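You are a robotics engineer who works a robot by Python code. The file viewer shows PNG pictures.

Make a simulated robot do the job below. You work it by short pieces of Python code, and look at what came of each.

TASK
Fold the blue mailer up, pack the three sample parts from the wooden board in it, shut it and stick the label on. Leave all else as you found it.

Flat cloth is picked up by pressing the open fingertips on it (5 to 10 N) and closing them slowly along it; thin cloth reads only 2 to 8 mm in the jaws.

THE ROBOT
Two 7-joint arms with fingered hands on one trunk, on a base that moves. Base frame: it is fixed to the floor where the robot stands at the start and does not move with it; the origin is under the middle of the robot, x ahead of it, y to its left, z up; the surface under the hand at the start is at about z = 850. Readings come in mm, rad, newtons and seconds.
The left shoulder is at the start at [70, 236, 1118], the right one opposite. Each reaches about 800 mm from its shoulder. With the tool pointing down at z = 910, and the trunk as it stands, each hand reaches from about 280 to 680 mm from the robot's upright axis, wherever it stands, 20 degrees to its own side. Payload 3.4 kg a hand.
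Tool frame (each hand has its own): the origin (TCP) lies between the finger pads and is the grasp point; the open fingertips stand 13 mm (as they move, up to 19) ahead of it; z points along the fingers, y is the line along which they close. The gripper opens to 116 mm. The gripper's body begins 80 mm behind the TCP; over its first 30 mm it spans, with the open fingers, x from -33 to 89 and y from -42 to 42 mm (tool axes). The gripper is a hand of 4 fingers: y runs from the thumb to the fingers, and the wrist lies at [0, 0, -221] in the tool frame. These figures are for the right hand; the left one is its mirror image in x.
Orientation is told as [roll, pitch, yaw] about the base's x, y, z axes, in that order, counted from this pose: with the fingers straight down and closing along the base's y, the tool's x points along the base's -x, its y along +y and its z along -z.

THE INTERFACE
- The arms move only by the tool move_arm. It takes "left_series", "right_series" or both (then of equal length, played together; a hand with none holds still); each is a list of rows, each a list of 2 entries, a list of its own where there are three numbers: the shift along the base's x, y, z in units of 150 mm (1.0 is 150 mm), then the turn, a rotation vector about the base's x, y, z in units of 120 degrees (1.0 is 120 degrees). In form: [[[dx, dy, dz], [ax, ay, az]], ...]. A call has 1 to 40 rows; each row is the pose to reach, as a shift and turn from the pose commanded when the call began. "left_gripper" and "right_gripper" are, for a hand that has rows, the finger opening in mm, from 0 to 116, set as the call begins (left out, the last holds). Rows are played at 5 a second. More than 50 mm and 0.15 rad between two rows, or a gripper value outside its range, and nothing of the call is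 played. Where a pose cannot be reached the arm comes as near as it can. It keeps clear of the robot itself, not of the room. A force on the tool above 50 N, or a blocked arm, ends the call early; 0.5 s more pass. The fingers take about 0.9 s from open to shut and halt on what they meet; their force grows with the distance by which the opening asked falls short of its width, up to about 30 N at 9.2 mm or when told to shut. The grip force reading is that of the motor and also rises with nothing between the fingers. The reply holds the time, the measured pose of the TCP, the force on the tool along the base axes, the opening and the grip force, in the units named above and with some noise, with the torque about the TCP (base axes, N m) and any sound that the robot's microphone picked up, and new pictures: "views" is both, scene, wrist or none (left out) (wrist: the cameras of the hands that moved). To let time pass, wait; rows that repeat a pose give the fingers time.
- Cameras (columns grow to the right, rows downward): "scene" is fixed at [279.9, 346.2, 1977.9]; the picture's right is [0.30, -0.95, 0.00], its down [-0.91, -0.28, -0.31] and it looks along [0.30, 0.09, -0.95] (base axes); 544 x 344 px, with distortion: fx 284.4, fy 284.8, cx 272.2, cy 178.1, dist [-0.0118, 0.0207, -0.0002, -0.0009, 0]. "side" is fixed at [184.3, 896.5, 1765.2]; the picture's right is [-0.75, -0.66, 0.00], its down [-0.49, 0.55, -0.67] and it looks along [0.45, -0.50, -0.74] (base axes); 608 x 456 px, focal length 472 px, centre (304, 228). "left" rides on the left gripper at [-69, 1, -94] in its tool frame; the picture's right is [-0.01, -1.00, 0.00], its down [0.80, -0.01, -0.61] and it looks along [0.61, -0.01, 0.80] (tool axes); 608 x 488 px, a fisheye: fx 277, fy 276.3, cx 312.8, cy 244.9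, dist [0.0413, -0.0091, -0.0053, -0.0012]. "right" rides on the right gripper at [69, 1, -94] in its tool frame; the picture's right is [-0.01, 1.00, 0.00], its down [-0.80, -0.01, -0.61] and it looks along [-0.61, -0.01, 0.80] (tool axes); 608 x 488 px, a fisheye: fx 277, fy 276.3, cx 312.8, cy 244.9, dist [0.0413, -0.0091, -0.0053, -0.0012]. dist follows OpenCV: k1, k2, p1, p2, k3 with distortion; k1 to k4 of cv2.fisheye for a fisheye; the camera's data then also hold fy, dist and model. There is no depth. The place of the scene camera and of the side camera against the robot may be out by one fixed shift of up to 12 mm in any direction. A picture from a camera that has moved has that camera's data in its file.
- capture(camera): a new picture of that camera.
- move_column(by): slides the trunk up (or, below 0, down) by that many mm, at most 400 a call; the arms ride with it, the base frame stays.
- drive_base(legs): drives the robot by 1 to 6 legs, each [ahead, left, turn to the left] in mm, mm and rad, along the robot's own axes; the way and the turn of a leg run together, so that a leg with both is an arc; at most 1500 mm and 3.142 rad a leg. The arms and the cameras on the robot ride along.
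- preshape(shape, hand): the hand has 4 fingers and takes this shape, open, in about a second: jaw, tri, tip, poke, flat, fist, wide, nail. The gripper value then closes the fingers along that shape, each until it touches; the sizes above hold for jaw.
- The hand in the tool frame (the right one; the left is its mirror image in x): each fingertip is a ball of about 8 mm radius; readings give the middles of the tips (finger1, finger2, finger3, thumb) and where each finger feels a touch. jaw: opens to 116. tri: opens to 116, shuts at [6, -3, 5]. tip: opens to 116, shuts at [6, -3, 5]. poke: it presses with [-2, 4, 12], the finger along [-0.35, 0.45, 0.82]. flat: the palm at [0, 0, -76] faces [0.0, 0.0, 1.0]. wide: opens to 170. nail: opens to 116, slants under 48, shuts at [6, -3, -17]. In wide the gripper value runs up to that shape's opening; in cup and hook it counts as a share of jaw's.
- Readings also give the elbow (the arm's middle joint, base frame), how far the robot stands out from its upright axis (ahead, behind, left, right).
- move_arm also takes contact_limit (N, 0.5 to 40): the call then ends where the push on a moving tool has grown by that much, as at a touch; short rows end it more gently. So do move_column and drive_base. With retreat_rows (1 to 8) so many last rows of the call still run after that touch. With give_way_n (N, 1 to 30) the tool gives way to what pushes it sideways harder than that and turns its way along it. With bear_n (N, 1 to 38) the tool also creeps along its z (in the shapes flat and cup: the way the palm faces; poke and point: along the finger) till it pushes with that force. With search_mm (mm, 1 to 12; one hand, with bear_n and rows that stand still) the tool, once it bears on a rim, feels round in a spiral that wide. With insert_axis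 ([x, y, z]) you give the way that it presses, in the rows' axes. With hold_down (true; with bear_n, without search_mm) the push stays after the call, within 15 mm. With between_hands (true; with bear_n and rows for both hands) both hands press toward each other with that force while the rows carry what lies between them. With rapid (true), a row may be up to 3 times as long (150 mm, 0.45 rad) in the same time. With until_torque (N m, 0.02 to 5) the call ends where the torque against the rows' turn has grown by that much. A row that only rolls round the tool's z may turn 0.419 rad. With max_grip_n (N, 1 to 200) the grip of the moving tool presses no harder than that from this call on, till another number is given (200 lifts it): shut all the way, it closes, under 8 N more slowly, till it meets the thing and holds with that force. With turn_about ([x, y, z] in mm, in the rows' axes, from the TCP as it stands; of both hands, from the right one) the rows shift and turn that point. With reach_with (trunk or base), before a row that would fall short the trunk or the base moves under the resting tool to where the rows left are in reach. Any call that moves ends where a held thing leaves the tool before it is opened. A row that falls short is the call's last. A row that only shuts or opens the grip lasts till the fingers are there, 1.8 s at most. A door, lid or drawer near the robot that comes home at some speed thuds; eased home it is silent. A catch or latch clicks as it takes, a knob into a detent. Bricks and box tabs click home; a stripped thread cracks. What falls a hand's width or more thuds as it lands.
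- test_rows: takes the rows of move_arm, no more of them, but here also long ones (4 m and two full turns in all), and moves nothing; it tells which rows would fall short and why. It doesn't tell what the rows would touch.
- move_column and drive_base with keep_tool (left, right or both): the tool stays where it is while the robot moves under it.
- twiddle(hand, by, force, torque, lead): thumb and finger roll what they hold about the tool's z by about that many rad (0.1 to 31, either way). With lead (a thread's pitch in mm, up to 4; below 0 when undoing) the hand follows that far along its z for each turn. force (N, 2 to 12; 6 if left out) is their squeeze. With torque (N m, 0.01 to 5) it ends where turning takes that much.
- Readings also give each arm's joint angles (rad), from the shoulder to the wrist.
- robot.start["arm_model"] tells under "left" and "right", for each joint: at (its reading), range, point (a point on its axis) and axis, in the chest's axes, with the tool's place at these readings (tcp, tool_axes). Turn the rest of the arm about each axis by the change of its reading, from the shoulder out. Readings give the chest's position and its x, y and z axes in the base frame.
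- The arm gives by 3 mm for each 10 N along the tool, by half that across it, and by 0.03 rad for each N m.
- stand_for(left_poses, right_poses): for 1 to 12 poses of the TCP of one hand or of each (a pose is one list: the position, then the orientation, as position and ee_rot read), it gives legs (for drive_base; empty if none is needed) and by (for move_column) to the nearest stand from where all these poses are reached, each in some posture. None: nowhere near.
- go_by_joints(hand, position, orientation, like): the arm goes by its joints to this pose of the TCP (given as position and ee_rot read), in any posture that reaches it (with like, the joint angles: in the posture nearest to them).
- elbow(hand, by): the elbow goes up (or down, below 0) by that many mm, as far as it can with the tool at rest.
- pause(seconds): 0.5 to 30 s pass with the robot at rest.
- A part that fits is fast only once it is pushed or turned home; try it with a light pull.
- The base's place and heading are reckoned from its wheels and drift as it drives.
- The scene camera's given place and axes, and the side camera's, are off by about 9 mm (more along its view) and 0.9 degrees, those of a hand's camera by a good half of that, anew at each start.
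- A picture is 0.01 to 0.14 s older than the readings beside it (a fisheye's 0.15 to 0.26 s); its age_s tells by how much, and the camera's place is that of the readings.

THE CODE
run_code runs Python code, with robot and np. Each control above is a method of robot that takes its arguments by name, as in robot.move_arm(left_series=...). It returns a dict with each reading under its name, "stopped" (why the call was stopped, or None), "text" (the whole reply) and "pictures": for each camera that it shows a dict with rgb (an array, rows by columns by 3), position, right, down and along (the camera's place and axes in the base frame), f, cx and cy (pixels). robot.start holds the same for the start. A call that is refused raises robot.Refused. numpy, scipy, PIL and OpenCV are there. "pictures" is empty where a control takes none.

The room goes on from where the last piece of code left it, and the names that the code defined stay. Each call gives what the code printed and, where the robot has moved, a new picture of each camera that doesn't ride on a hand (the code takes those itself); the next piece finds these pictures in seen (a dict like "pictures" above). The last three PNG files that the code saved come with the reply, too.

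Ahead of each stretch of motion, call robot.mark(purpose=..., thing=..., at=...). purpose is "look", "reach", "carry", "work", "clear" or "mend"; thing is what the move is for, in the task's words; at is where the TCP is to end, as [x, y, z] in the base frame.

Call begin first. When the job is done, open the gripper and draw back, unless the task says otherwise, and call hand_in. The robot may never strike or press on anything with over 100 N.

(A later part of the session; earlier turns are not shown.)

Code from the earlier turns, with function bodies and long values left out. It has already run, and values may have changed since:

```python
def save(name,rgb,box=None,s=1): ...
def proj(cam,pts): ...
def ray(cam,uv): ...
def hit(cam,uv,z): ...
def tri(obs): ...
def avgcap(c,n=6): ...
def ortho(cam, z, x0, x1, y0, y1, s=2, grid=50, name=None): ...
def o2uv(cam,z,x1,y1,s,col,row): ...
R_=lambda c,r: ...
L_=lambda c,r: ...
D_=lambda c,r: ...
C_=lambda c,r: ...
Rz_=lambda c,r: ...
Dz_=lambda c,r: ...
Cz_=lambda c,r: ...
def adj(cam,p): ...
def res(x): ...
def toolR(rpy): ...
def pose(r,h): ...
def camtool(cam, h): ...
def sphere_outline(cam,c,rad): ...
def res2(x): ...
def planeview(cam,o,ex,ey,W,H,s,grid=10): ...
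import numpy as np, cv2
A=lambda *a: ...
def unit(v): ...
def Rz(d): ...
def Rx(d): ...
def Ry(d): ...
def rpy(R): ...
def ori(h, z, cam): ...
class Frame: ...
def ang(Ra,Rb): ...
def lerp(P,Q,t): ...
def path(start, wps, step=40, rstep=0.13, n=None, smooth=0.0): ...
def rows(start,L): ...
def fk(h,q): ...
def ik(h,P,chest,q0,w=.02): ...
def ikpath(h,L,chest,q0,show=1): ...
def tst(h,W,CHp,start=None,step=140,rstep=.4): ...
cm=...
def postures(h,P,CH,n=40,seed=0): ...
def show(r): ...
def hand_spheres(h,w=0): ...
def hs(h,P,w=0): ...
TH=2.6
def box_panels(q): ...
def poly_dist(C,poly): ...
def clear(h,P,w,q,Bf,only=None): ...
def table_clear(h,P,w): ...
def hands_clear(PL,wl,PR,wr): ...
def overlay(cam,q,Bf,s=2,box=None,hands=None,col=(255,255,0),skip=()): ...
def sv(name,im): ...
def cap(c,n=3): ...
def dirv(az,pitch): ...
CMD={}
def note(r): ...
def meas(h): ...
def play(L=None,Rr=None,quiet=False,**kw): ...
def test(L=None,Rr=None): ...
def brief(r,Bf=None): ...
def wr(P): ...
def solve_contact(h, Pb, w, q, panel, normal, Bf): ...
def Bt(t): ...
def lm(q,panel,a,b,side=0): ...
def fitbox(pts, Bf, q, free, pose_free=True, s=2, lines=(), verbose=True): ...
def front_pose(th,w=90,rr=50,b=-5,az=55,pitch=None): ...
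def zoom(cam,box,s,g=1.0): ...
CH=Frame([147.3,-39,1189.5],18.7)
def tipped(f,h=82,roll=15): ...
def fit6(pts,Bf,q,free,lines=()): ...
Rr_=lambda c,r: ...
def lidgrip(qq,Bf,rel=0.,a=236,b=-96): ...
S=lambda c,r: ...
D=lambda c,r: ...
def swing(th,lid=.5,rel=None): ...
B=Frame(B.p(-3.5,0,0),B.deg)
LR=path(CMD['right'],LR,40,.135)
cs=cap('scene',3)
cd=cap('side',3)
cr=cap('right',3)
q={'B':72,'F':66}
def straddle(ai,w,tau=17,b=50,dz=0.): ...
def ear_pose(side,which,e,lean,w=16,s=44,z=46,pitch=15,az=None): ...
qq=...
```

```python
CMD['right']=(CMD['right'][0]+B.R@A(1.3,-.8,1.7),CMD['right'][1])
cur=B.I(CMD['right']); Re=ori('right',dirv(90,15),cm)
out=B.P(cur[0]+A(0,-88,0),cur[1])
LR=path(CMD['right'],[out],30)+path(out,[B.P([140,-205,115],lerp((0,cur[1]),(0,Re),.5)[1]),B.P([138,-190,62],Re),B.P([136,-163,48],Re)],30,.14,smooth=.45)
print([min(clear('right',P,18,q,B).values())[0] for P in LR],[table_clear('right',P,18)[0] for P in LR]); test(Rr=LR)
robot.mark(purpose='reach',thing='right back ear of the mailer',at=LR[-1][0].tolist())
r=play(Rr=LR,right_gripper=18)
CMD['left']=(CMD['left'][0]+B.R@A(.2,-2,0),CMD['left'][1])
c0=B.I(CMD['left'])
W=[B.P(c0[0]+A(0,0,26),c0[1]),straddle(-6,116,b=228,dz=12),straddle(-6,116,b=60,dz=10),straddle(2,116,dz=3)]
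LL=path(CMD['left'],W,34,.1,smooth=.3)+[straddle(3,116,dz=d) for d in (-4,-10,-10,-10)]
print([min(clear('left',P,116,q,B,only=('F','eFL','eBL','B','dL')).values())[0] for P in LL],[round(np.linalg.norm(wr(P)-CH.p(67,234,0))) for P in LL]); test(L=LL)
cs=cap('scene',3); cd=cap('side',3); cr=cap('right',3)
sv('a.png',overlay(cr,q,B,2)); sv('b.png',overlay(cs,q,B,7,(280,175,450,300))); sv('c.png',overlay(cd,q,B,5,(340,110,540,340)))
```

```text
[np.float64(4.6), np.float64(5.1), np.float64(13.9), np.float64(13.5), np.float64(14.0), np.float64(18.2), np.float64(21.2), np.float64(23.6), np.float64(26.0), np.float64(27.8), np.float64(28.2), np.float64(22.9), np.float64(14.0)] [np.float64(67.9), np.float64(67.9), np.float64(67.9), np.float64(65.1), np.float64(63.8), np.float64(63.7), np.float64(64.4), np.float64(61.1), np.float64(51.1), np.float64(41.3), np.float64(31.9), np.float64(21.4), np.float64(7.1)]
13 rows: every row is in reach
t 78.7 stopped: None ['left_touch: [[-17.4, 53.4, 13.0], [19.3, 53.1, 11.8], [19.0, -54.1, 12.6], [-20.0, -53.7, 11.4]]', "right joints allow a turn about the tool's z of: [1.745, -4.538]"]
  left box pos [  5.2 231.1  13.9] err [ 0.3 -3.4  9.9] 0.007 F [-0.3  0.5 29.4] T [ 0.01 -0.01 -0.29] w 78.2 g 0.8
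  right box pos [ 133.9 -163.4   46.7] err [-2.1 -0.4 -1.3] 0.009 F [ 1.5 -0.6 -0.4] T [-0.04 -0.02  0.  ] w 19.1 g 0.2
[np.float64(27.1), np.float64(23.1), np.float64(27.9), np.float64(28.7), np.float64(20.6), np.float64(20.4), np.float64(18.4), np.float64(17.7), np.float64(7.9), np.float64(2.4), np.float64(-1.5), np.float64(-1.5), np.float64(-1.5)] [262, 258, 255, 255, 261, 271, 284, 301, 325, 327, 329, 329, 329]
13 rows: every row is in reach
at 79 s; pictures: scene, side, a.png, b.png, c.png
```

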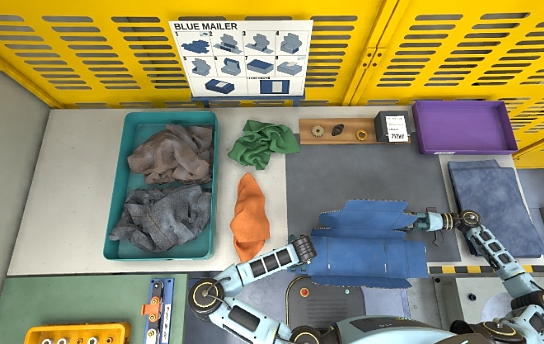

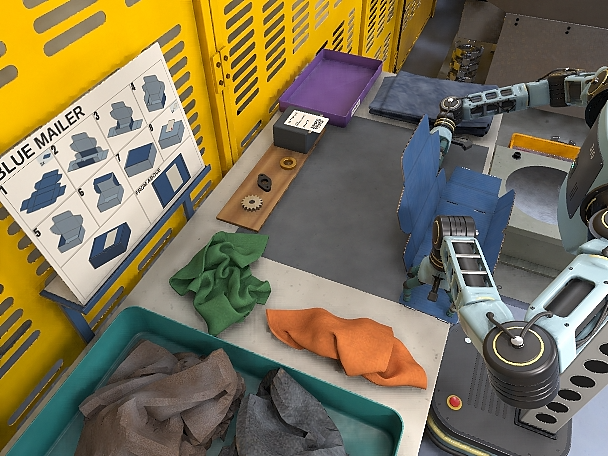

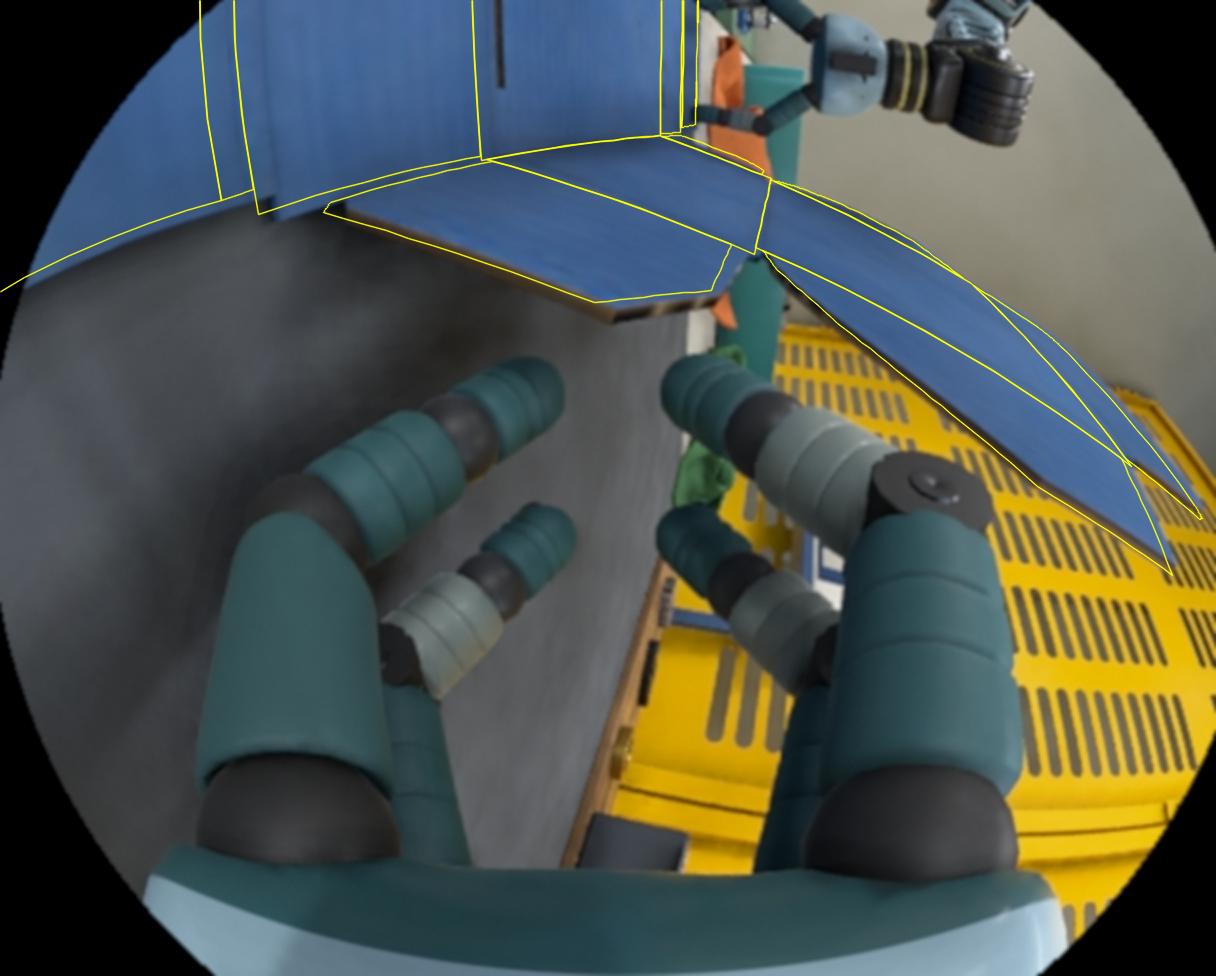

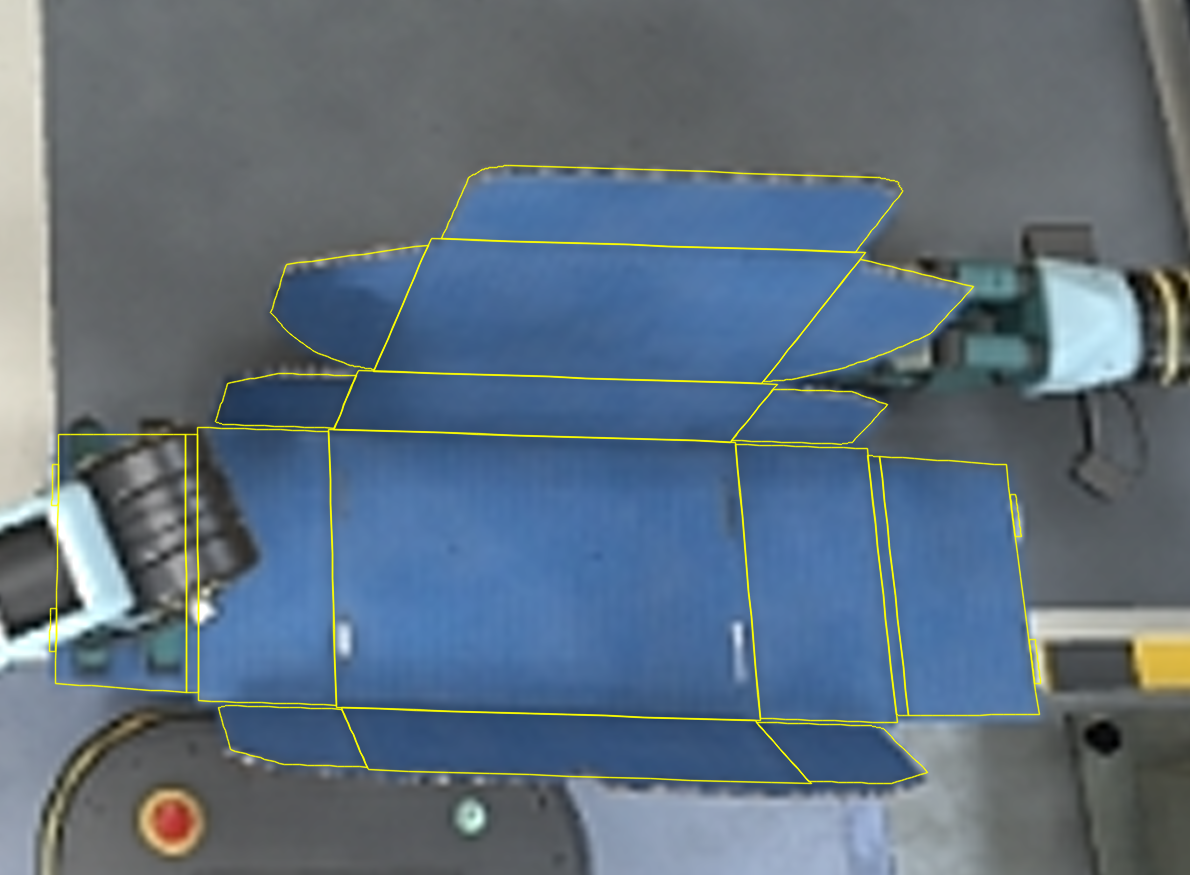

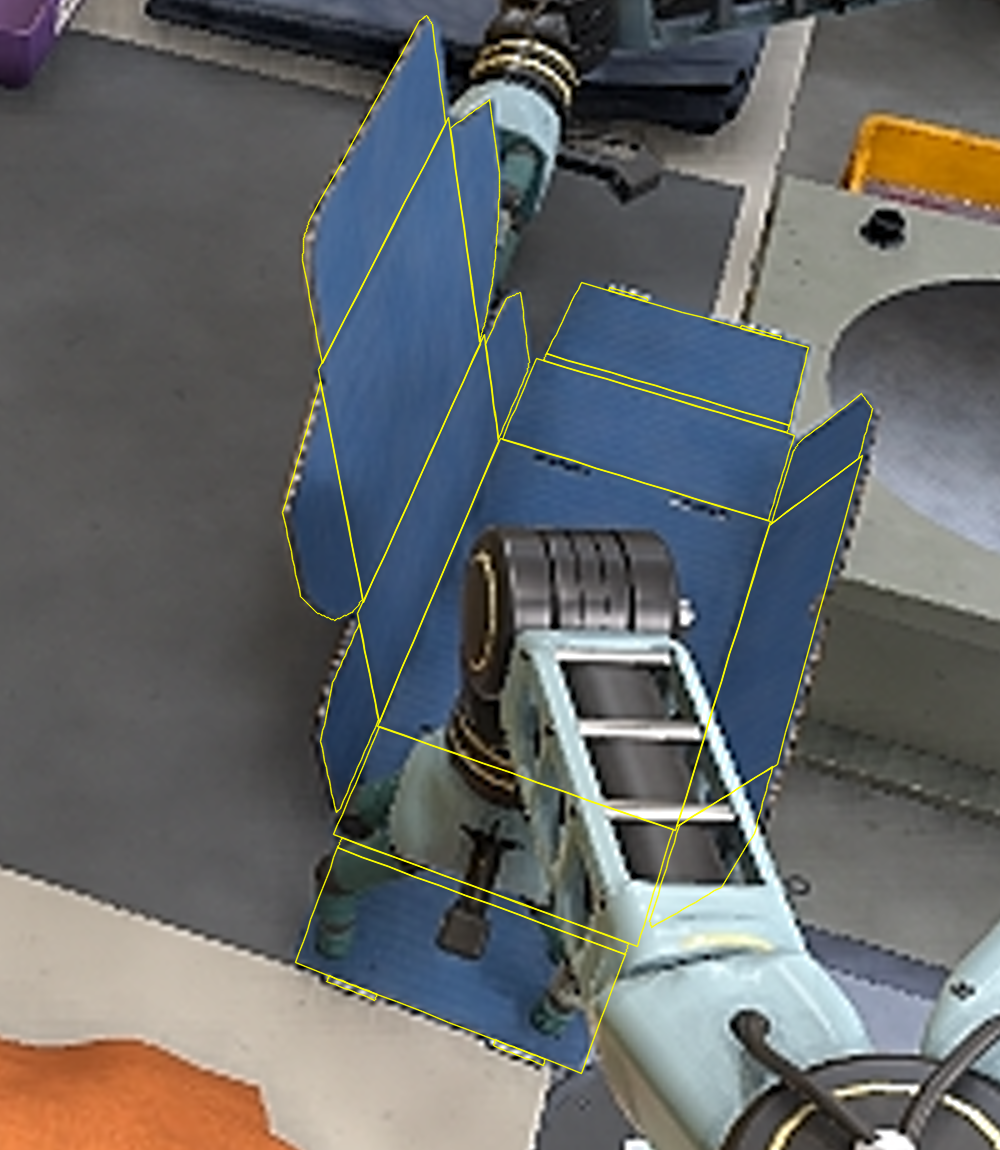

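```python
import inspect
cs=cap('side'); cc=cap('scene'); cr=cap('right'); cl=cap('left')
q={'B':72,'F':66}
sv('a.png',overlay(cs,q,B,2))
sv('b.png',overlay(cr,q,B,1.6))
sv('c.png',overlay(cl,q,B,1.6))
for P in LL:
    Pb=B.I(P); print(np.round(Pb[0],1), np.round(Pb[1][:,2],2), clear('left',P,116,q,B))
print(B.I(CMD['left'])[0],B.I(CMD['right'])[0])
```

```text
[ -3.1 231.9  30.7] [-0.03 -0.   -1.  ] {'base': (np.float64(90.8), 7), 'F': (np.float64(91.2), 7), 'B': (np.float64(97.0), 6), 'lid': (np.float64(107.1), 3), 'tuck': (np.float64(140.0), 12), 'eFL': (np.float64(27.1), 7), 'eBL': (np.float64(32.8), 7), 'oL': (np.float64(26.0), 7), 'sL': (np.float64(22.2), 7), 'iL': (np.float64(12.9), 7), 'dL': (np.float64(77.0), 3), 'eFR': (np.float64(310.4), 14), 'eBR': (np.float64(306.1), 14), 'oR': (np.float64(315.3), 7), 'sR': (np.float64(385.5), 14), 'iR': (np.float64(391.5), 14), 'dR': (np.float64(294.3), 14)}
[-25.8 230.6  37.5] [-0.13 -0.   -0.99] {'base': (np.float64(93.3), 7), 'F': (np.float64(89.1), 5), 'B': (np.float64(100.6), 7), 'lid': (np.float64(112.8), 3), 'tuck': (np.float64(142.0), 12), 'eFL': (np.float64(23.1), 6), 'eBL': (np.float64(44.2), 7), 'oL': (np.float64(25.9), 7), 'sL': (np.float64(21.2), 7), 'iL': (np.float64(13.6), 7), 'dL': (np.float64(87.5), 3), 'eFR': (np.float64(307.1), 14), 'eBR': (np.float64(310.2), 14), 'oR': (np.float64(316.8), 7), 'sR': (np.float64(386.5), 14), 'iR': (np.float64(392.5), 14), 'dR': (np.float64(298.3), 14)}
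[-48.5 228.6  43. ] [-0.22 -0.   -0.98] {'base': (np.float64(90.2), 7), 'F': (np.float64(88.3), 5), 'B': (np.float64(108.3), 6), 'lid': (np.float64(121.1), 3), 'tuck': (np.float64(142.9), 12), 'eFL': (np.float64(27.9), 7), 'eBL': (np.float64(61.4), 7), 'oL': (np.float64(23.4), 7), 'sL': (np.float64(19.0), 7), 'iL': (np.float64(13.2), 7), 'dL': (np.float64(100.8), 3), 'eFR': (np.float64(303.0), 14), 'eBR': (np.float64(313.6), 14), 'oR': (np.float64(315.4), 7), 'sR': (np.float64(386.0), 14), 'iR': (np.float64(392.0), 14), 'dR': (np.float64(302.0), 14)}
[-65.2 206.   46.8] [-0.28 -0.   -0.96] {'base': (np.float64(67.5), 7), 'F': (np.float64(70.4), 5), 'B': (np.float64(100.3), 5), 'lid': (np.float64(113.8), 3), 'tuck': (np.float64(130.3), 12), 'eFL': (np.float64(28.7), 7), 'eBL': (np.float64(70.4), 5), 'oL': (np.float64(12.8), 7), 'sL': (np.float64(12.8), 7), 'iL': (np.float64(12.8), 7), 'dL': (np.float64(101.3), 3), 'eFR': (np.float64(280.4), 14), 'eBR': (np.float64(297.6), 14), 'oR': (np.float64(292.1), 7), 'sR': (np.float64(365.2), 7), 'iR': (np.float64(371.7), 7), 'dR': (np.float64(286.2), 14)}
[-67.7 174.2  47. ] [-0.29  0.   -0.96] {'base': (np.float64(37.7), 7), 'F': (np.float64(42.8), 5), 'B': (np.float64(83.3), 5), 'lid': (np.float64(97.1), 3), 'tuck': (np.float64(113.9), 12), 'eFL': (np.float64(20.6), 6), 'eBL': (np.float64(72.0), 5), 'oL': (np.float64(12.4), 7), 'sL': (np.float64(12.4), 7), 'iL': (np.float64(12.4), 7), 'dL': (np.float64(92.7), 3), 'eFR': (np.float64(251.2), 14), 'eBR': (np.float64(268.1), 5), 'oR': (np.float64(260.3), 7), 'sR': (np.float64(333.4), 7), 'iR': (np.float64(339.9), 7), 'dR': (np.float64(259.6), 14)}
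[-67.7 142.3  46.7] [-0.29  0.   -0.96] {'base': (np.float64(14.1), 7), 'F': (np.float64(21.2), 5), 'B': (np.float64(72.9), 5), 'lid': (np.float64(85.8), 3), 'tuck': (np.float64(102.0), 12), 'eFL': (np.float64(20.4), 6), 'eBL': (np.float64(71.9), 5), 'oL': (np.float64(12.0), 7), 'sL': (np.float64(23.9), 7), 'iL': (np.float64(29.2), 7), 'dL': (np.float64(86.0), 3), 'eFR': (np.float64(222.8), 14), 'eBR': (np.float64(237.7), 5), 'oR': (np.float64(228.4), 7), 'sR': (np.float64(301.5), 7), 'iR': (np.float64(308.0), 7), 'dR': (np.float64(232.1), 12)}
[-67.7 110.3  46.3] [-0.29  0.   -0.96] {'base': (np.float64(11.6), 7), 'F': (np.float64(18.4), 5), 'B': (np.float64(71.8), 5), 'lid': (np.float64(83.6), 3), 'tuck': (np.float64(96.0), 12), 'eFL': (np.float64(20.3), 6), 'eBL': (np.float64(71.8), 5), 'oL': (np.float64(11.6), 7), 'sL': (np.float64(51.9), 7), 'iL': (np.float64(58.0), 7), 'dL': (np.float64(84.9), 3), 'eFR': (np.float64(193.5), 4), 'eBR': (np.float64(207.8), 5), 'oR': (np.float64(196.6), 7), 'sR': (np.float64(269.6), 7), 'iR': (np.float64(276.1), 7), 'dR': (np.float64(204.3), 3)}
[-67.3  78.4  45.6] [-0.29  0.   -0.96] {'base': (np.float64(10.9), 7), 'F': (np.float64(17.7), 5), 'B': (np.float64(71.2), 5), 'lid': (np.float64(83.2), 3), 'tuck': (np.float64(94.8), 12), 'eFL': (np.float64(22.6), 6), 'eBL': (np.float64(72.3), 5), 'oL': (np.float64(16.5), 7), 'sL': (np.float64(82.3), 7), 'iL': (np.float64(88.7), 7), 'dL': (np.float64(84.1), 3), 'eFR': (np.float64(162.0), 4), 'eBR': (np.float64(178.3), 5), 'oR': (np.float64(164.8), 7), 'sR': (np.float64(237.7), 7), 'iR': (np.float64(244.2), 7), 'dR': (np.float64(176.1), 3)}
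[-59.7  50.   38.7] [-0.29  0.   -0.96] {'base': (np.float64(4.0), 7), 'F': (np.float64(7.9), 5), 'B': (np.float64(61.9), 5), 'lid': (np.float64(76.2), 3), 'tuck': (np.float64(85.5), 12), 'eFL': (np.float64(36.1), 5), 'eBL': (np.float64(73.0), 5), 'oL': (np.float64(37.1), 7), 'sL': (np.float64(109.2), 7), 'iL': (np.float64(115.7), 7), 'dL': (np.float64(83.1), 3), 'eFR': (np.float64(132.3), 4), 'eBR': (np.float64(148.7), 5), 'oR': (np.float64(135.8), 7), 'sR': (np.float64(208.9), 7), 'iR': (np.float64(215.4), 7), 'dR': (np.float64(148.4), 3)}
[-58.7  50.   31.7] [-0.29  0.   -0.96] {'base': (np.float64(-3.0), 7), 'F': (np.float64(2.4), 4), 'B': (np.float64(58.7), 5), 'lid': (np.float64(76.4), 3), 'tuck': (np.float64(82.4), 12), 'eFL': (np.float64(33.6), 4), 'eBL': (np.float64(70.4), 5), 'oL': (np.float64(35.6), 7), 'sL': (np.float64(108.7), 7), 'iL': (np.float64(115.2), 7), 'dL': (np.float64(83.4), 3), 'eFR': (np.float64(131.4), 4), 'eBR': (np.float64(147.3), 5), 'oR': (np.float64(135.3), 7), 'sR': (np.float64(208.5), 6), 'iR': (np.float64(215.0), 6), 'dR': (np.float64(148.5), 3)}
[-58.7  50.   25.7] [-0.29  0.   -0.96] {'base': (np.float64(-9.0), 7), 'F': (np.float64(-1.5), 4), 'B': (np.float64(56.9), 5), 'lid': (np.float64(77.7), 3), 'tuck': (np.float64(80.8), 12), 'eFL': (np.float64(32.2), 4), 'eBL': (np.float64(68.9), 5), 'oL': (np.float64(35.2), 7), 'sL': (np.float64(108.3), 6), 'iL': (np.float64(114.8), 6), 'dL': (np.float64(84.8), 3), 'eFR': (np.float64(130.6), 3), 'eBR': (np.float64(146.6), 5), 'oR': (np.float64(135.0), 6), 'sR': (np.float64(208.2), 6), 'iR': (np.float64(214.7), 6), 'dR': (np.float64(148.6), 12)}
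[-58.7  50.   25.7] [-0.29  0.   -0.96] {'base': (np.float64(-9.0), 7), 'F': (np.float64(-1.5), 4), 'B': (np.float64(56.9), 5), 'lid': (np.float64(77.7), 3), 'tuck': (np.float64(80.8), 12), 'eFL': (np.float64(32.2), 4), 'eBL': (np.float64(68.9), 5), 'oL': (np.float64(35.2), 7), 'sL': (np.float64(108.3), 6), 'iL': (np.float64(114.8), 6), 'dL': (np.float64(84.8), 3), 'eFR': (np.float64(130.6), 3), 'eBR': (np.float64(146.6), 5), 'oR': (np.float64(135.0), 6), 'sR': (np.float64(208.2), 6), 'iR': (np.float64(214.7), 6), 'dR': (np.float64(148.6), 12)}
[-58.7  50.   25.7] [-0.29  0.   -0.96] {'base': (np.float64(-9.0), 7), 'F': (np.float64(-1.5), 4), 'B': (np.float64(56.9), 5), 'lid': (np.float64(77.7), 3), 'tuck': (np.float64(80.8), 12), 'eFL': (np.float64(32.2), 4), 'eBL': (np.float64(68.9), 5), 'oL': (np.float64(35.2), 7), 'sL': (np.float64(108.3), 6), 'iL': (np.float64(114.8), 6), 'dL': (np.float64(84.8), 3), 'eFR': (np.float64(130.6), 3), 'eBR': (np.float64(146.6), 5), 'oR': (np.float64(135.0), 6), 'sR': (np.float64(208.2), 6), 'iR': (np.float64(214.7), 6), 'dR': (np.float64(148.6), 12)}
[  5.081 232.445   4.   ] [ 136. -163.   48.]
at 79 s; pictures: a.png, b.png, c.png
```

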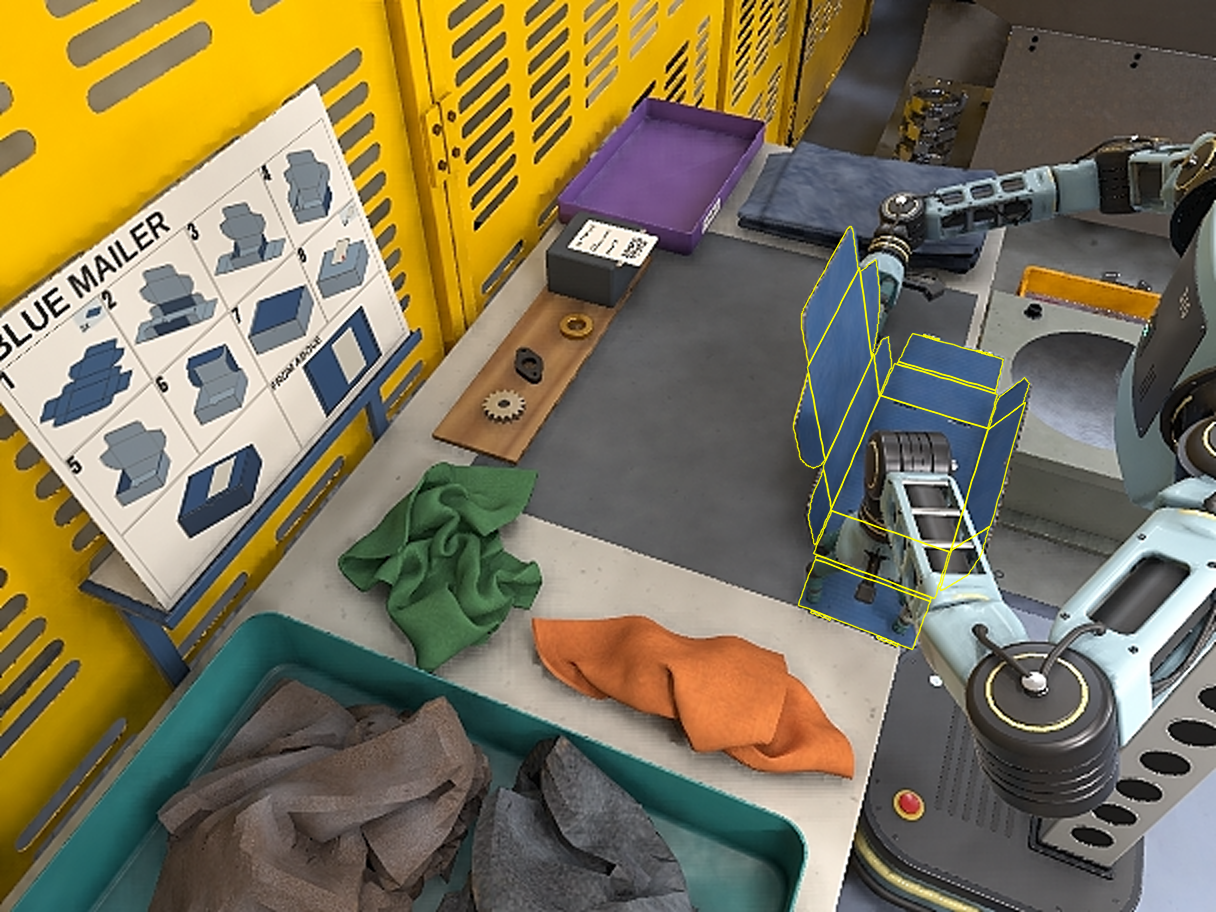

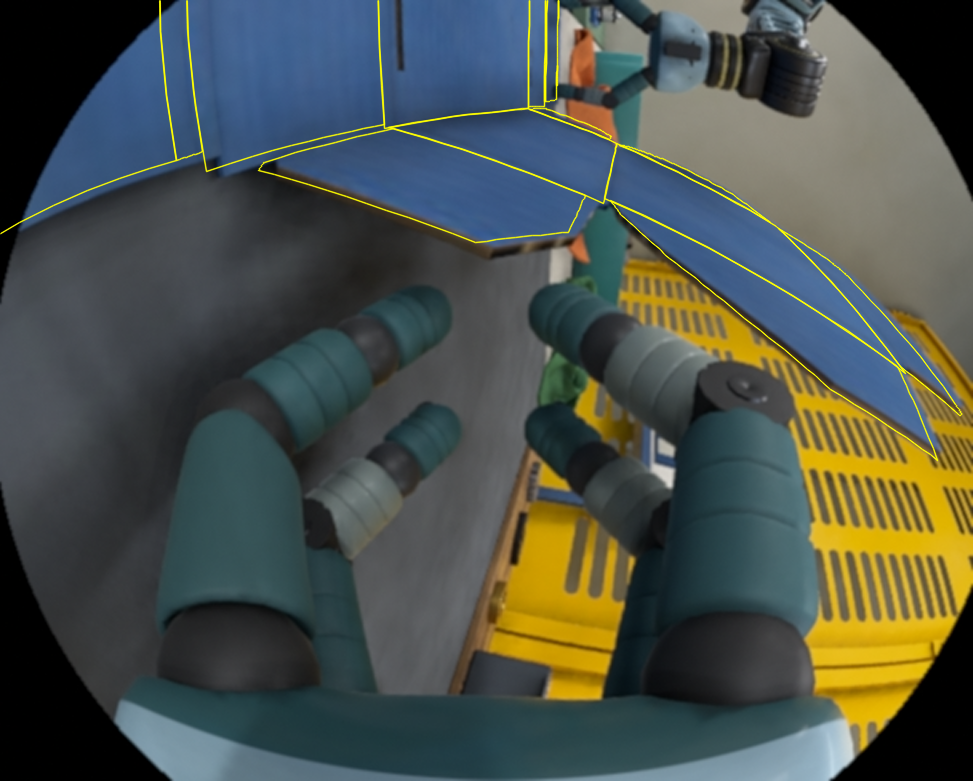

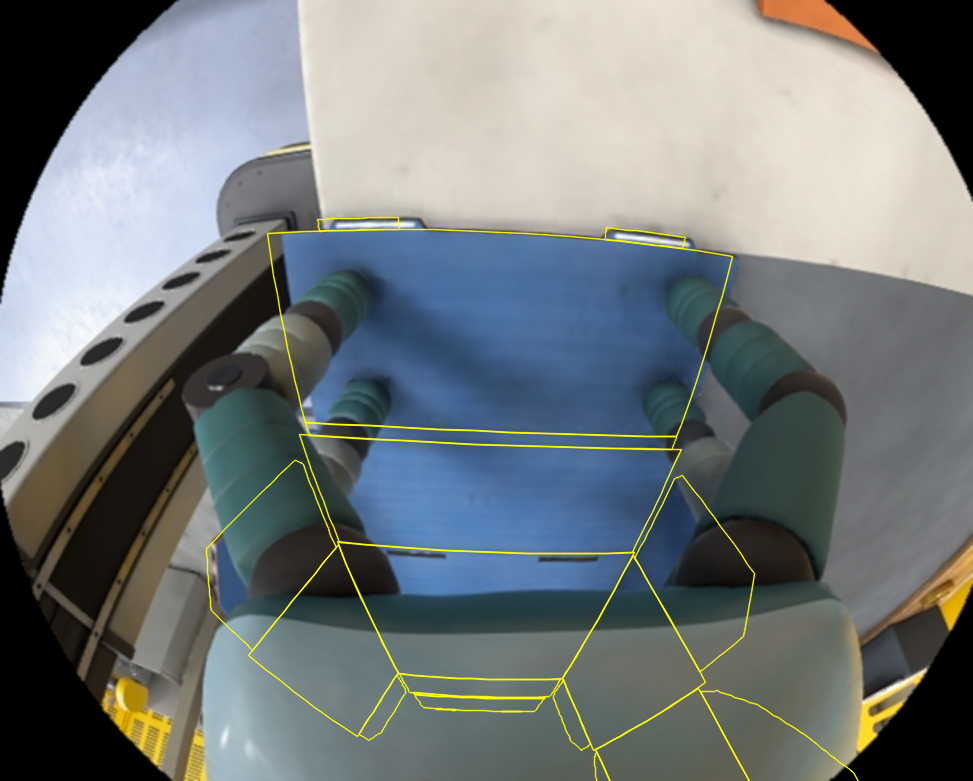

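```python
robot.mark(purpose='reach',thing='blue mailer (hold its base down)',at=[float(v) for v in LL[-1][0]])
r=play(L=LL,left_gripper=116)
print(r['text'][:1500])
cs=cap('side'); cl=cap('left'); cr=cap('right')
sv('a.png',overlay(cs,q,B,3,box=(340,80,608,360)))
sv('b.png',overlay(cl,q,B,1.6))
sv('c.png',overlay(cr,q,B,1.6))
```

```text
t 81.4 stopped: None ['left_mean force: [-4.63, 1.96, 19.45]', 'left_touch: [[-18.7, 52.3, -20.5], [19.6, 52.3, -20.2], [19.2, -73.1, 10.4], [-19.4, -72.9, 9.8]]', 'right_mean force: [0.1, 0.38, 0.3]', "left joints allow a turn about the tool's z of: [4.538, -1.396]"]
  left box pos [-58.   48.8  31.4] err [ 0.6 -1.2  5.7] 0.029 F [-5.3  3.4 20.5] T [ 0.07 -1.07  0.11] w 116.0 g 0.1
  right box pos [ 134.  -163.1   47. ] err [-2.  -0.1 -1. ] 0.009 F [0.5 0.3 0.3] T [-0.01  0.01 -0.01] w 19.1 g 0.0
time: 81.4
left_position: [365.6, 70.0, 882.7]
left_ee_rot: [0.268, -0.002, 1.849]
left_contact_force: [-6.0, 1.8, 20.5]
left_mean force: [-4.63, 1.96, 19.45]
left_torque: [0.36, -1.01, 0.11]
left_width: 116.0
left_grip_force: 0.1
left_shape: jaw
left_fingertips: [[-19.1, 67.4, 4.3], [18.3, 66.7, 4.5], [18.8, -66.0, 5.1], [-18.3, -66.3, 4.9]]
left_touch: [[-18.7, 52.3, -20.5], [19.6, 52.3, -20.2], [19.2, -73.1, 10.4], [-19.4, -72.9, 9.8]]
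left_joint angles: [1.213, 0.482, -1.599, 2.166, -1.674, 1.569, 1.642]
left_elbow: [330.6, 376.9, 1100.2]
right_position: [607.9, -81.9, 898.3]
right_ee_rot: [1.315, -0.006, 0.271]
right_contact_force: [0.4, 0.4, 0.3]
right_mean force: [0.1, 0.38, 0.3]
right_torque: [-0.01, 0.01, -0.01]
right_width: 19.1
right_grip_force: 0.0
right_shape: jaw
right_fingertips: [[18.7, 16.8, 4.6], [-19.0, 17.1, 4.2], [-19.3, -16.6, 5.2], [18.9, -17.0, 3.3]]
right_joint angles: [0.304, 1.075, -0.688, 1.578, -0.648, 1.136, 1.344]
right_elbow: [421.4, -441.0, 1058.0]
left joints allow a turn about the tool's z of: [4.538, -1.396]
trunk travel left (down, up): [-697.0, 243.0]
robot x, y, heading: [145.4, -37.1, 0.329]
stands out: [459.0, 263.0, 392.0, 539.0]
chest position: [147.6, -40.5, 1190.4]
chest axes: [[0.9479, 0.3185, 0.0002], [-0.3185, 0.9479, 0.0008], [0.0001, -0.0008, 1.0]]
at 81 s; pictures: scene, side, a.png, b.png, c.png
```

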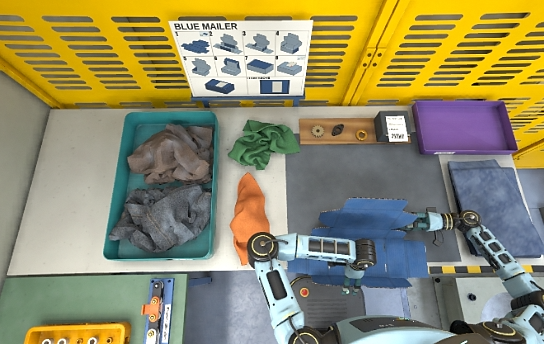

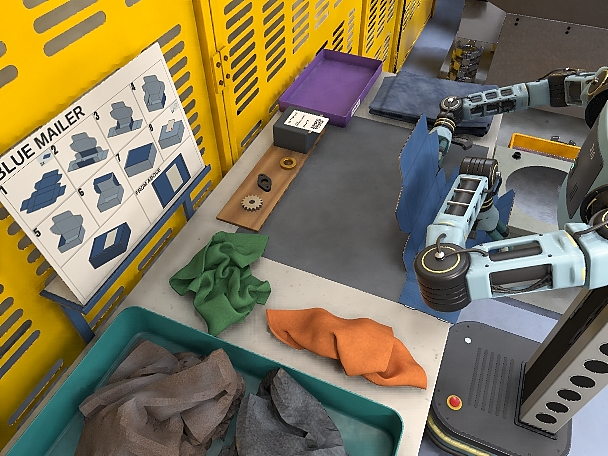

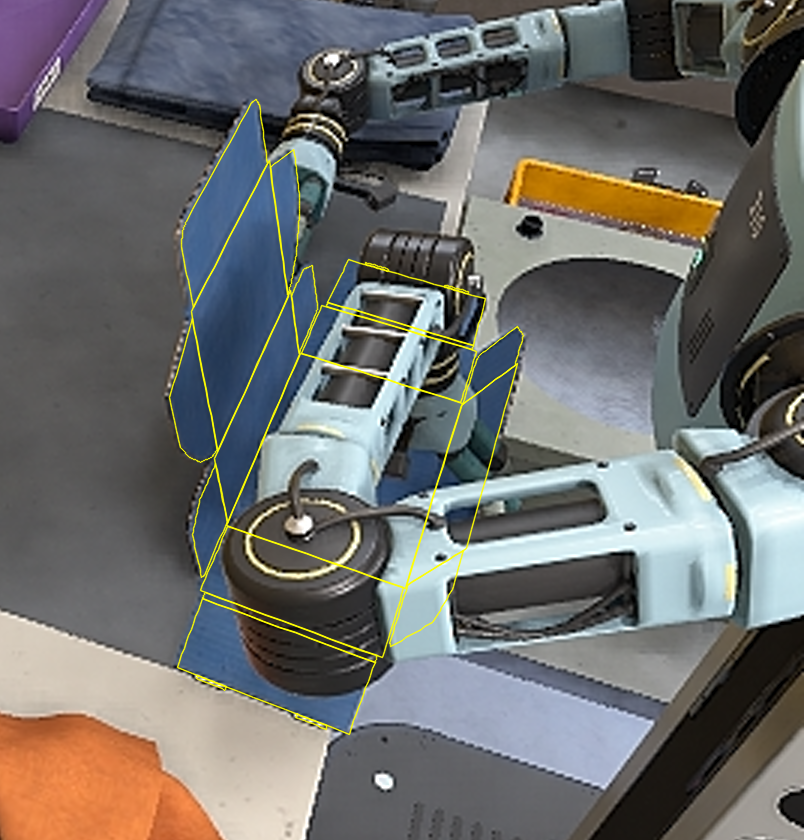

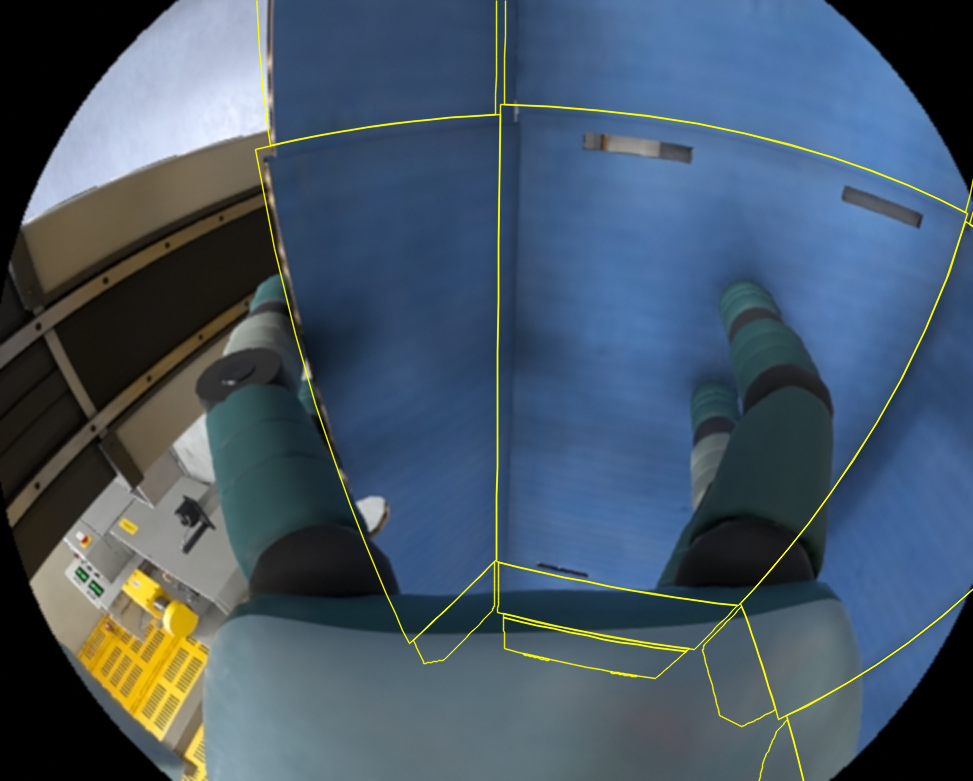

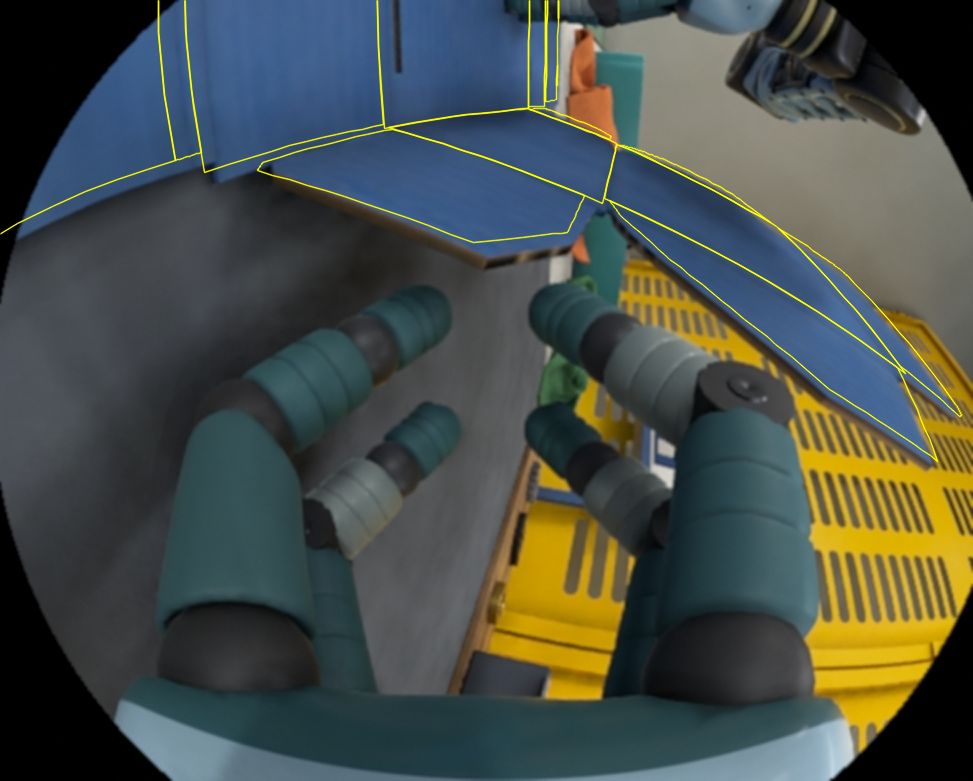

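```python
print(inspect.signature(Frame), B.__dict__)
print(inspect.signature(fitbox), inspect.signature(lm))
B=Frame(B.p(2.5,0,0),B.deg)
q={'B':72,'F':67}
sv('b.png',overlay(cl,q,B,1.4)); sv('c.png',overlay(cr,q,B,1.4))
for which,lean in (('B',80),('F',72)):
    for e in (0,20,40,60,80,100,115,130):
        Pb,qq=ear_pose('R',which,e,lean)
        q2=dict(q); q2.update(qq)
        if which=='F': q2['eBR']=67
        c_=clear('right',B.P(*Pb),18,q2,B)
        print(which,e,np.round(Pb[0],1),{k:(round(float(v[0]),1),v[1]) for k,v in c_.items() if v[0]<15},round(table_clear('right',B.P(*Pb),18),1),hands_clear(CMD['left'],116,B.P(*Pb),18))
```

```text
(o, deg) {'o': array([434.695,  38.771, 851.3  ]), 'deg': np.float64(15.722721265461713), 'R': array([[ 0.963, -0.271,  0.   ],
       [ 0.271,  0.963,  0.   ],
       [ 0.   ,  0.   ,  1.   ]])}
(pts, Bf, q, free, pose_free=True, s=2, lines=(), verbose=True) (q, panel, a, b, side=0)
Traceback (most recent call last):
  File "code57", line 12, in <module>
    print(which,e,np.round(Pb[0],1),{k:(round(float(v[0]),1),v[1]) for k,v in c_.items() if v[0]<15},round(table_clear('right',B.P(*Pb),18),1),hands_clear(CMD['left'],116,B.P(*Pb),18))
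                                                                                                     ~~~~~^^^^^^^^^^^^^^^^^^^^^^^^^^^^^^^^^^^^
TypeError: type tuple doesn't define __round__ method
at 81 s; pictures: b.png, c.png
```

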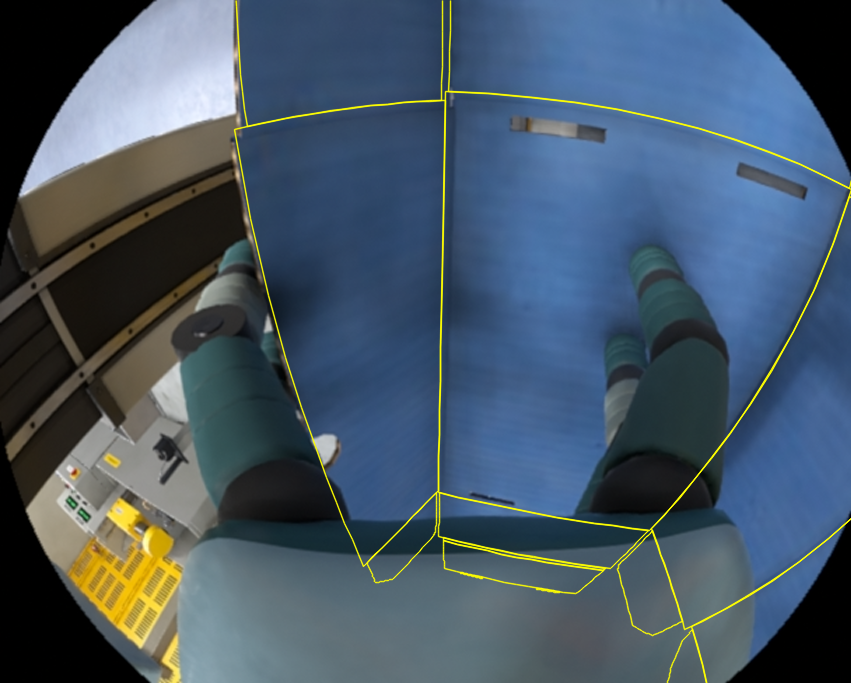

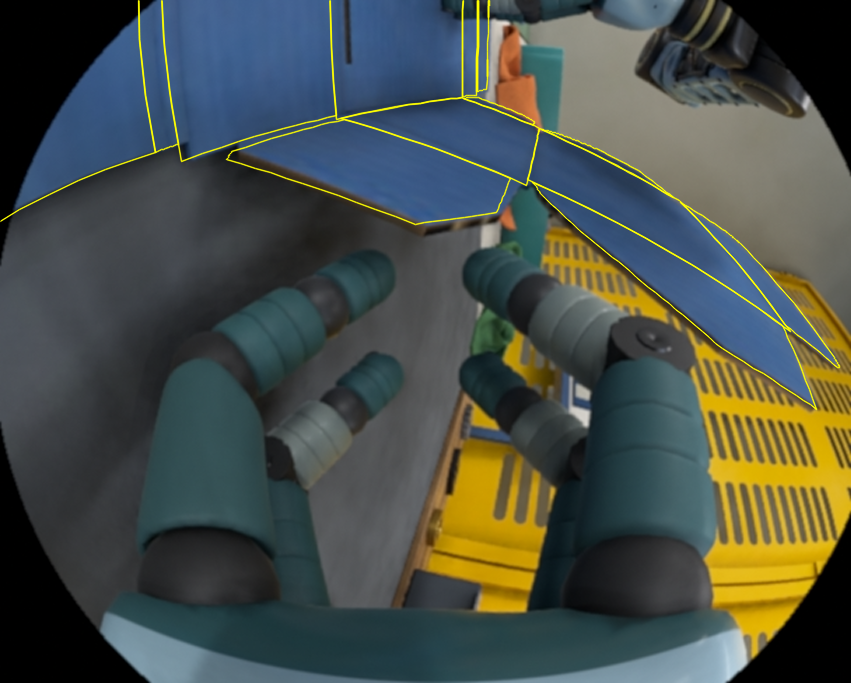

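```python
def cs_(h,P,w,q2,lim=15):
    c_=clear(h,P,w,q2,B)
    return {k:(round(float(v[0]),1),int(v[1])) for k,v in c_.items() if v[0]<lim}
for which,lean in (('B',80),('F',72)):
    for e in (0,20,40,60,80,100,115,130):
        Pb,qq=ear_pose('R',which,e,lean)
        q2=dict(q); q2.update(qq)
        if which=='F': q2['eBR']=67
        print(which,e,np.round(Pb[0],1),cs_('right',B.P(*Pb),18,q2),table_clear('right',B.P(*Pb),18),hands_clear(CMD['left'],116,B.P(*Pb),18))
C,r_,tag=hs('right',(np.zeros(3),np.eye(3)),18)
for t_ in np.unique(tag): print(t_,np.round(C[tag==t_].min(0)),np.round(C[tag==t_].max(0)),np.unique(r_[tag==t_]))
```

```text
B 0 [ 112.5 -159.5   47.3] {'eBR': (-0.5, 6)} (np.float64(6.4), 3) 182.7
B 20 [  96.6 -162.8   47.3] {'eBR': (-0.6, 7), 'oR': (10.2, 3), 'sR': (8.1, 3), 'iR': (6.5, 3)} (np.float64(6.4), 3) 179.4
B 40 [  79.1 -161.6   47.3] {'eBR': (-0.6, 7), 'oR': (8.7, 3), 'sR': (5.2, 3), 'iR': (3.8, 3)} (np.float64(6.4), 3) 171.9
B 60 [  61.1 -153.6   47.3] {'eBR': (-0.8, 7), 'oR': (4.7, 3), 'sR': (3.8, 3), 'iR': (3.8, 3)} (np.float64(6.4), 3) 158.0
B 80 [  40.8 -139.4   47.3] {'eBR': (-0.7, 7), 'oR': (3.8, 3), 'sR': (5.9, 3), 'iR': (9.7, 3)} (np.float64(6.4), 3) 139.4
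B 100 [  26.7 -122.2   47.3] {'eBR': (-0.5, 7), 'oR': (3.8, 3), 'sR': (14.6, 2)} (np.float64(6.4), 3) 121.3
B 115 [  20.9 -109.7   47.3] {'eBR': (-0.3, 7), 'oR': (3.8, 3)} (np.float64(6.4), 3) 109.9
B 130 [ 21.7 -95.7  47.3] {'base': (14.1, 3), 'eBR': (-0.4, 7), 'oR': (3.8, 3)} (np.float64(6.4), 3) 98.5
F 0 [-121.3 -159.5   47.3] {'eFR': (-0.5, 7)} (np.float64(62.4), 3) 163.3
F 20 [-104.7 -164.    47.3] {'eFR': (-0.8, 7), 'oR': (14.2, 3), 'sR': (13.4, 3), 'iR': (11.8, 3)} (np.float64(46.6), 3) 163.4
F 40 [ -85.8 -162.8   47.3] {'eFR': (-0.9, 7), 'oR': (9.5, 3), 'sR': (5.8, 3), 'iR': (3.8, 3)} (np.float64(28.9), 3) 157.3
F 60 [ -67.5 -154.6   47.3] {'eFR': (-0.5, 7), 'oR': (5.1, 3), 'sR': (3.8, 3), 'iR': (3.8, 3)} (np.float64(13.5), 3) 146.8
F 80 [ -47.1 -139.9   47.3] {'eFR': (-0.3, 7), 'oR': (3.8, 3), 'sR': (5.7, 3), 'iR': (9.4, 3)} (np.float64(6.4), 3) 132.5
F 100 [ -33.1 -122.2   47.3] {'eFR': (-0.3, 7), 'oR': (3.8, 3), 'sR': (14.6, 2)} (np.float64(6.4), 3) 117.8
F 115 [ -27.5 -109.3   47.3] {'eFR': (-0.3, 7), 'eBR': (13.9, 4), 'oR': (3.8, 3)} (np.float64(6.4), 3) 107.8
F 130 [-28.4 -95.1  47.3] {'base': (13.6, 3), 'eFR': (-0.5, 7), 'eBR': (14.9, 3), 'oR': (3.8, 3)} (np.float64(6.4), 3) 96.5
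0.0 [-19. -26. -78.] [ 19.  26. -78.] [12.]
1.0 [-19. -30. -62.] [ 19.  30. -62.] [11.5]
2.0 [-19. -35. -46.] [ 19.  35. -46.] [11.]
3.0 [-19. -39. -30.] [ 19.  39. -30.] [11.]
4.0 [-19. -28. -22.] [ 19.  28. -22.] [10.]
5.0 [-19. -17. -14.] [ 19.  17. -14.] [9.]
6.0 [-19. -17.  -4.] [19. 17. -4.] [8.5]
7.0 [-19. -17.   5.] [19. 17.  5.] [8.]
10.0 [ -18.  -27. -125.] [ 18.  27. -93.] [15.]
11.0 [   0.    0. -185.] [   0.    0. -145.] [36.]
12.0 [   0.    0. -221.] [   0.    0. -221.] [55.]
13.0 [  45.    0. -113.] [  74.    0. -104.] [10. 18.]
14.0 [ -44.    0. -118.] [ -44.    0. -118.] [16.]
at 81 s; pictures: none, as the robot has not moved
```

```python
Re=ear_pose('R','B',0,80)[0][1]
def pb(a,b,z,R): return B.P(A(a,b,z),R)
wps=[pb(*p,Re) for p in [(112,-160,49),(96,-161,49),(79,-160,49),(61,-152,49),(43,-139,49),(31,-122,49),(26,-107,49),(29,-91,49),(29,-90,49)]]
back=[pb(*p,Re) for p in [(22,-120,49),(12,-155,50),(-10,-186,51),(-55,-200,52),(-100,-200,52),(-132,-185,50),(-138,-164,49)]]
RR=wps+back
Lh=(CMD['left'][0]+A(0,0,-2.5),CMD['left'][1])
print(test(Rr=RR))
for P in back:
    print(np.round(B.I(P)[0]),cs_('right',P,18,{'B':72,'F':67,'eBR':65},10), np.round(np.linalg.norm(wr(P)-CH.p(67,-236,0))))
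```

```text
16 rows: every row is in reach
None
[  22. -120.   49.] {'eBR': (-8.6, 6), 'oR': (5.5, 3)} 352.0
[  12. -155.   50.] {'eBR': (-2.2, 7), 'oR': (7.7, 3), 'sR': (6.5, 3), 'iR': (6.5, 3)} 356.0
[ -10. -186.   51.] {'iR': (7.5, 3)} 356.0
[ -55. -200.   52.] {'iR': (8.5, 3)} 338.0
[-100. -200.   52.] {} 318.0
[-132. -185.   50.] {} 300.0
[-138. -164.   49.] {} 288.0
at 81 s; pictures: scene, side
```

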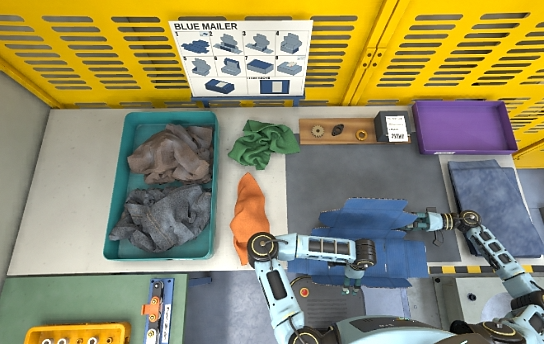

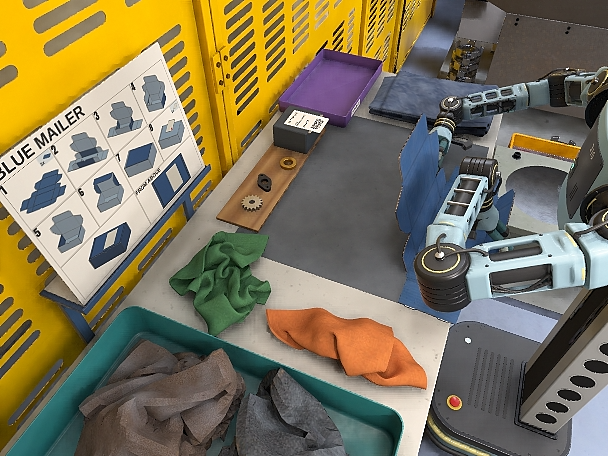

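```python
RR=wps+back[:3]
robot.mark(purpose='work',thing='blue mailer (fold right back ear in)',at=[float(v) for v in RR[-1][0]])
r=play(L=[Lh]*len(RR),Rr=RR)
q={'B':72,'F':67,'eBR':64}
cs=cap('side'); cl=cap('left'); cr=cap('right')
sv('a.png',overlay(cs,q,B,3,box=(340,80,608,360)))
sv('b.png',overlay(cl,q,B,1.4))
sv('c.png',overlay(cr,q,B,1.6))
```

```text
t 85.2 stopped: None ['left_touch: [-, [21.6, 48.1, -33.4], [21.2, -73.5, 9.5], [-16.7, -73.4, 9.9]]', "left joints allow a turn about the tool's z of: [4.538, -1.396]", "right joints allow a turn about the tool's z of: [2.967, -3.665]"]
  left box pos [-59.3  52.7  29.7] err [1.8 2.7 6.5] 0.056 F [ 2.5  8.2 22.4] T [ 0.43 -1.66  0.53] w 115.5 g 0.1
  right box pos [  -7.4 -184.7   46.7] err [ 2.6  1.3 -4.3] 0.004 F [-0.6  0.4  0.7] T [ 0.04 -0.03  0.  ] w 17.6 g 0.2
at 85 s; pictures: scene, side, a.png, b.png, c.png
```

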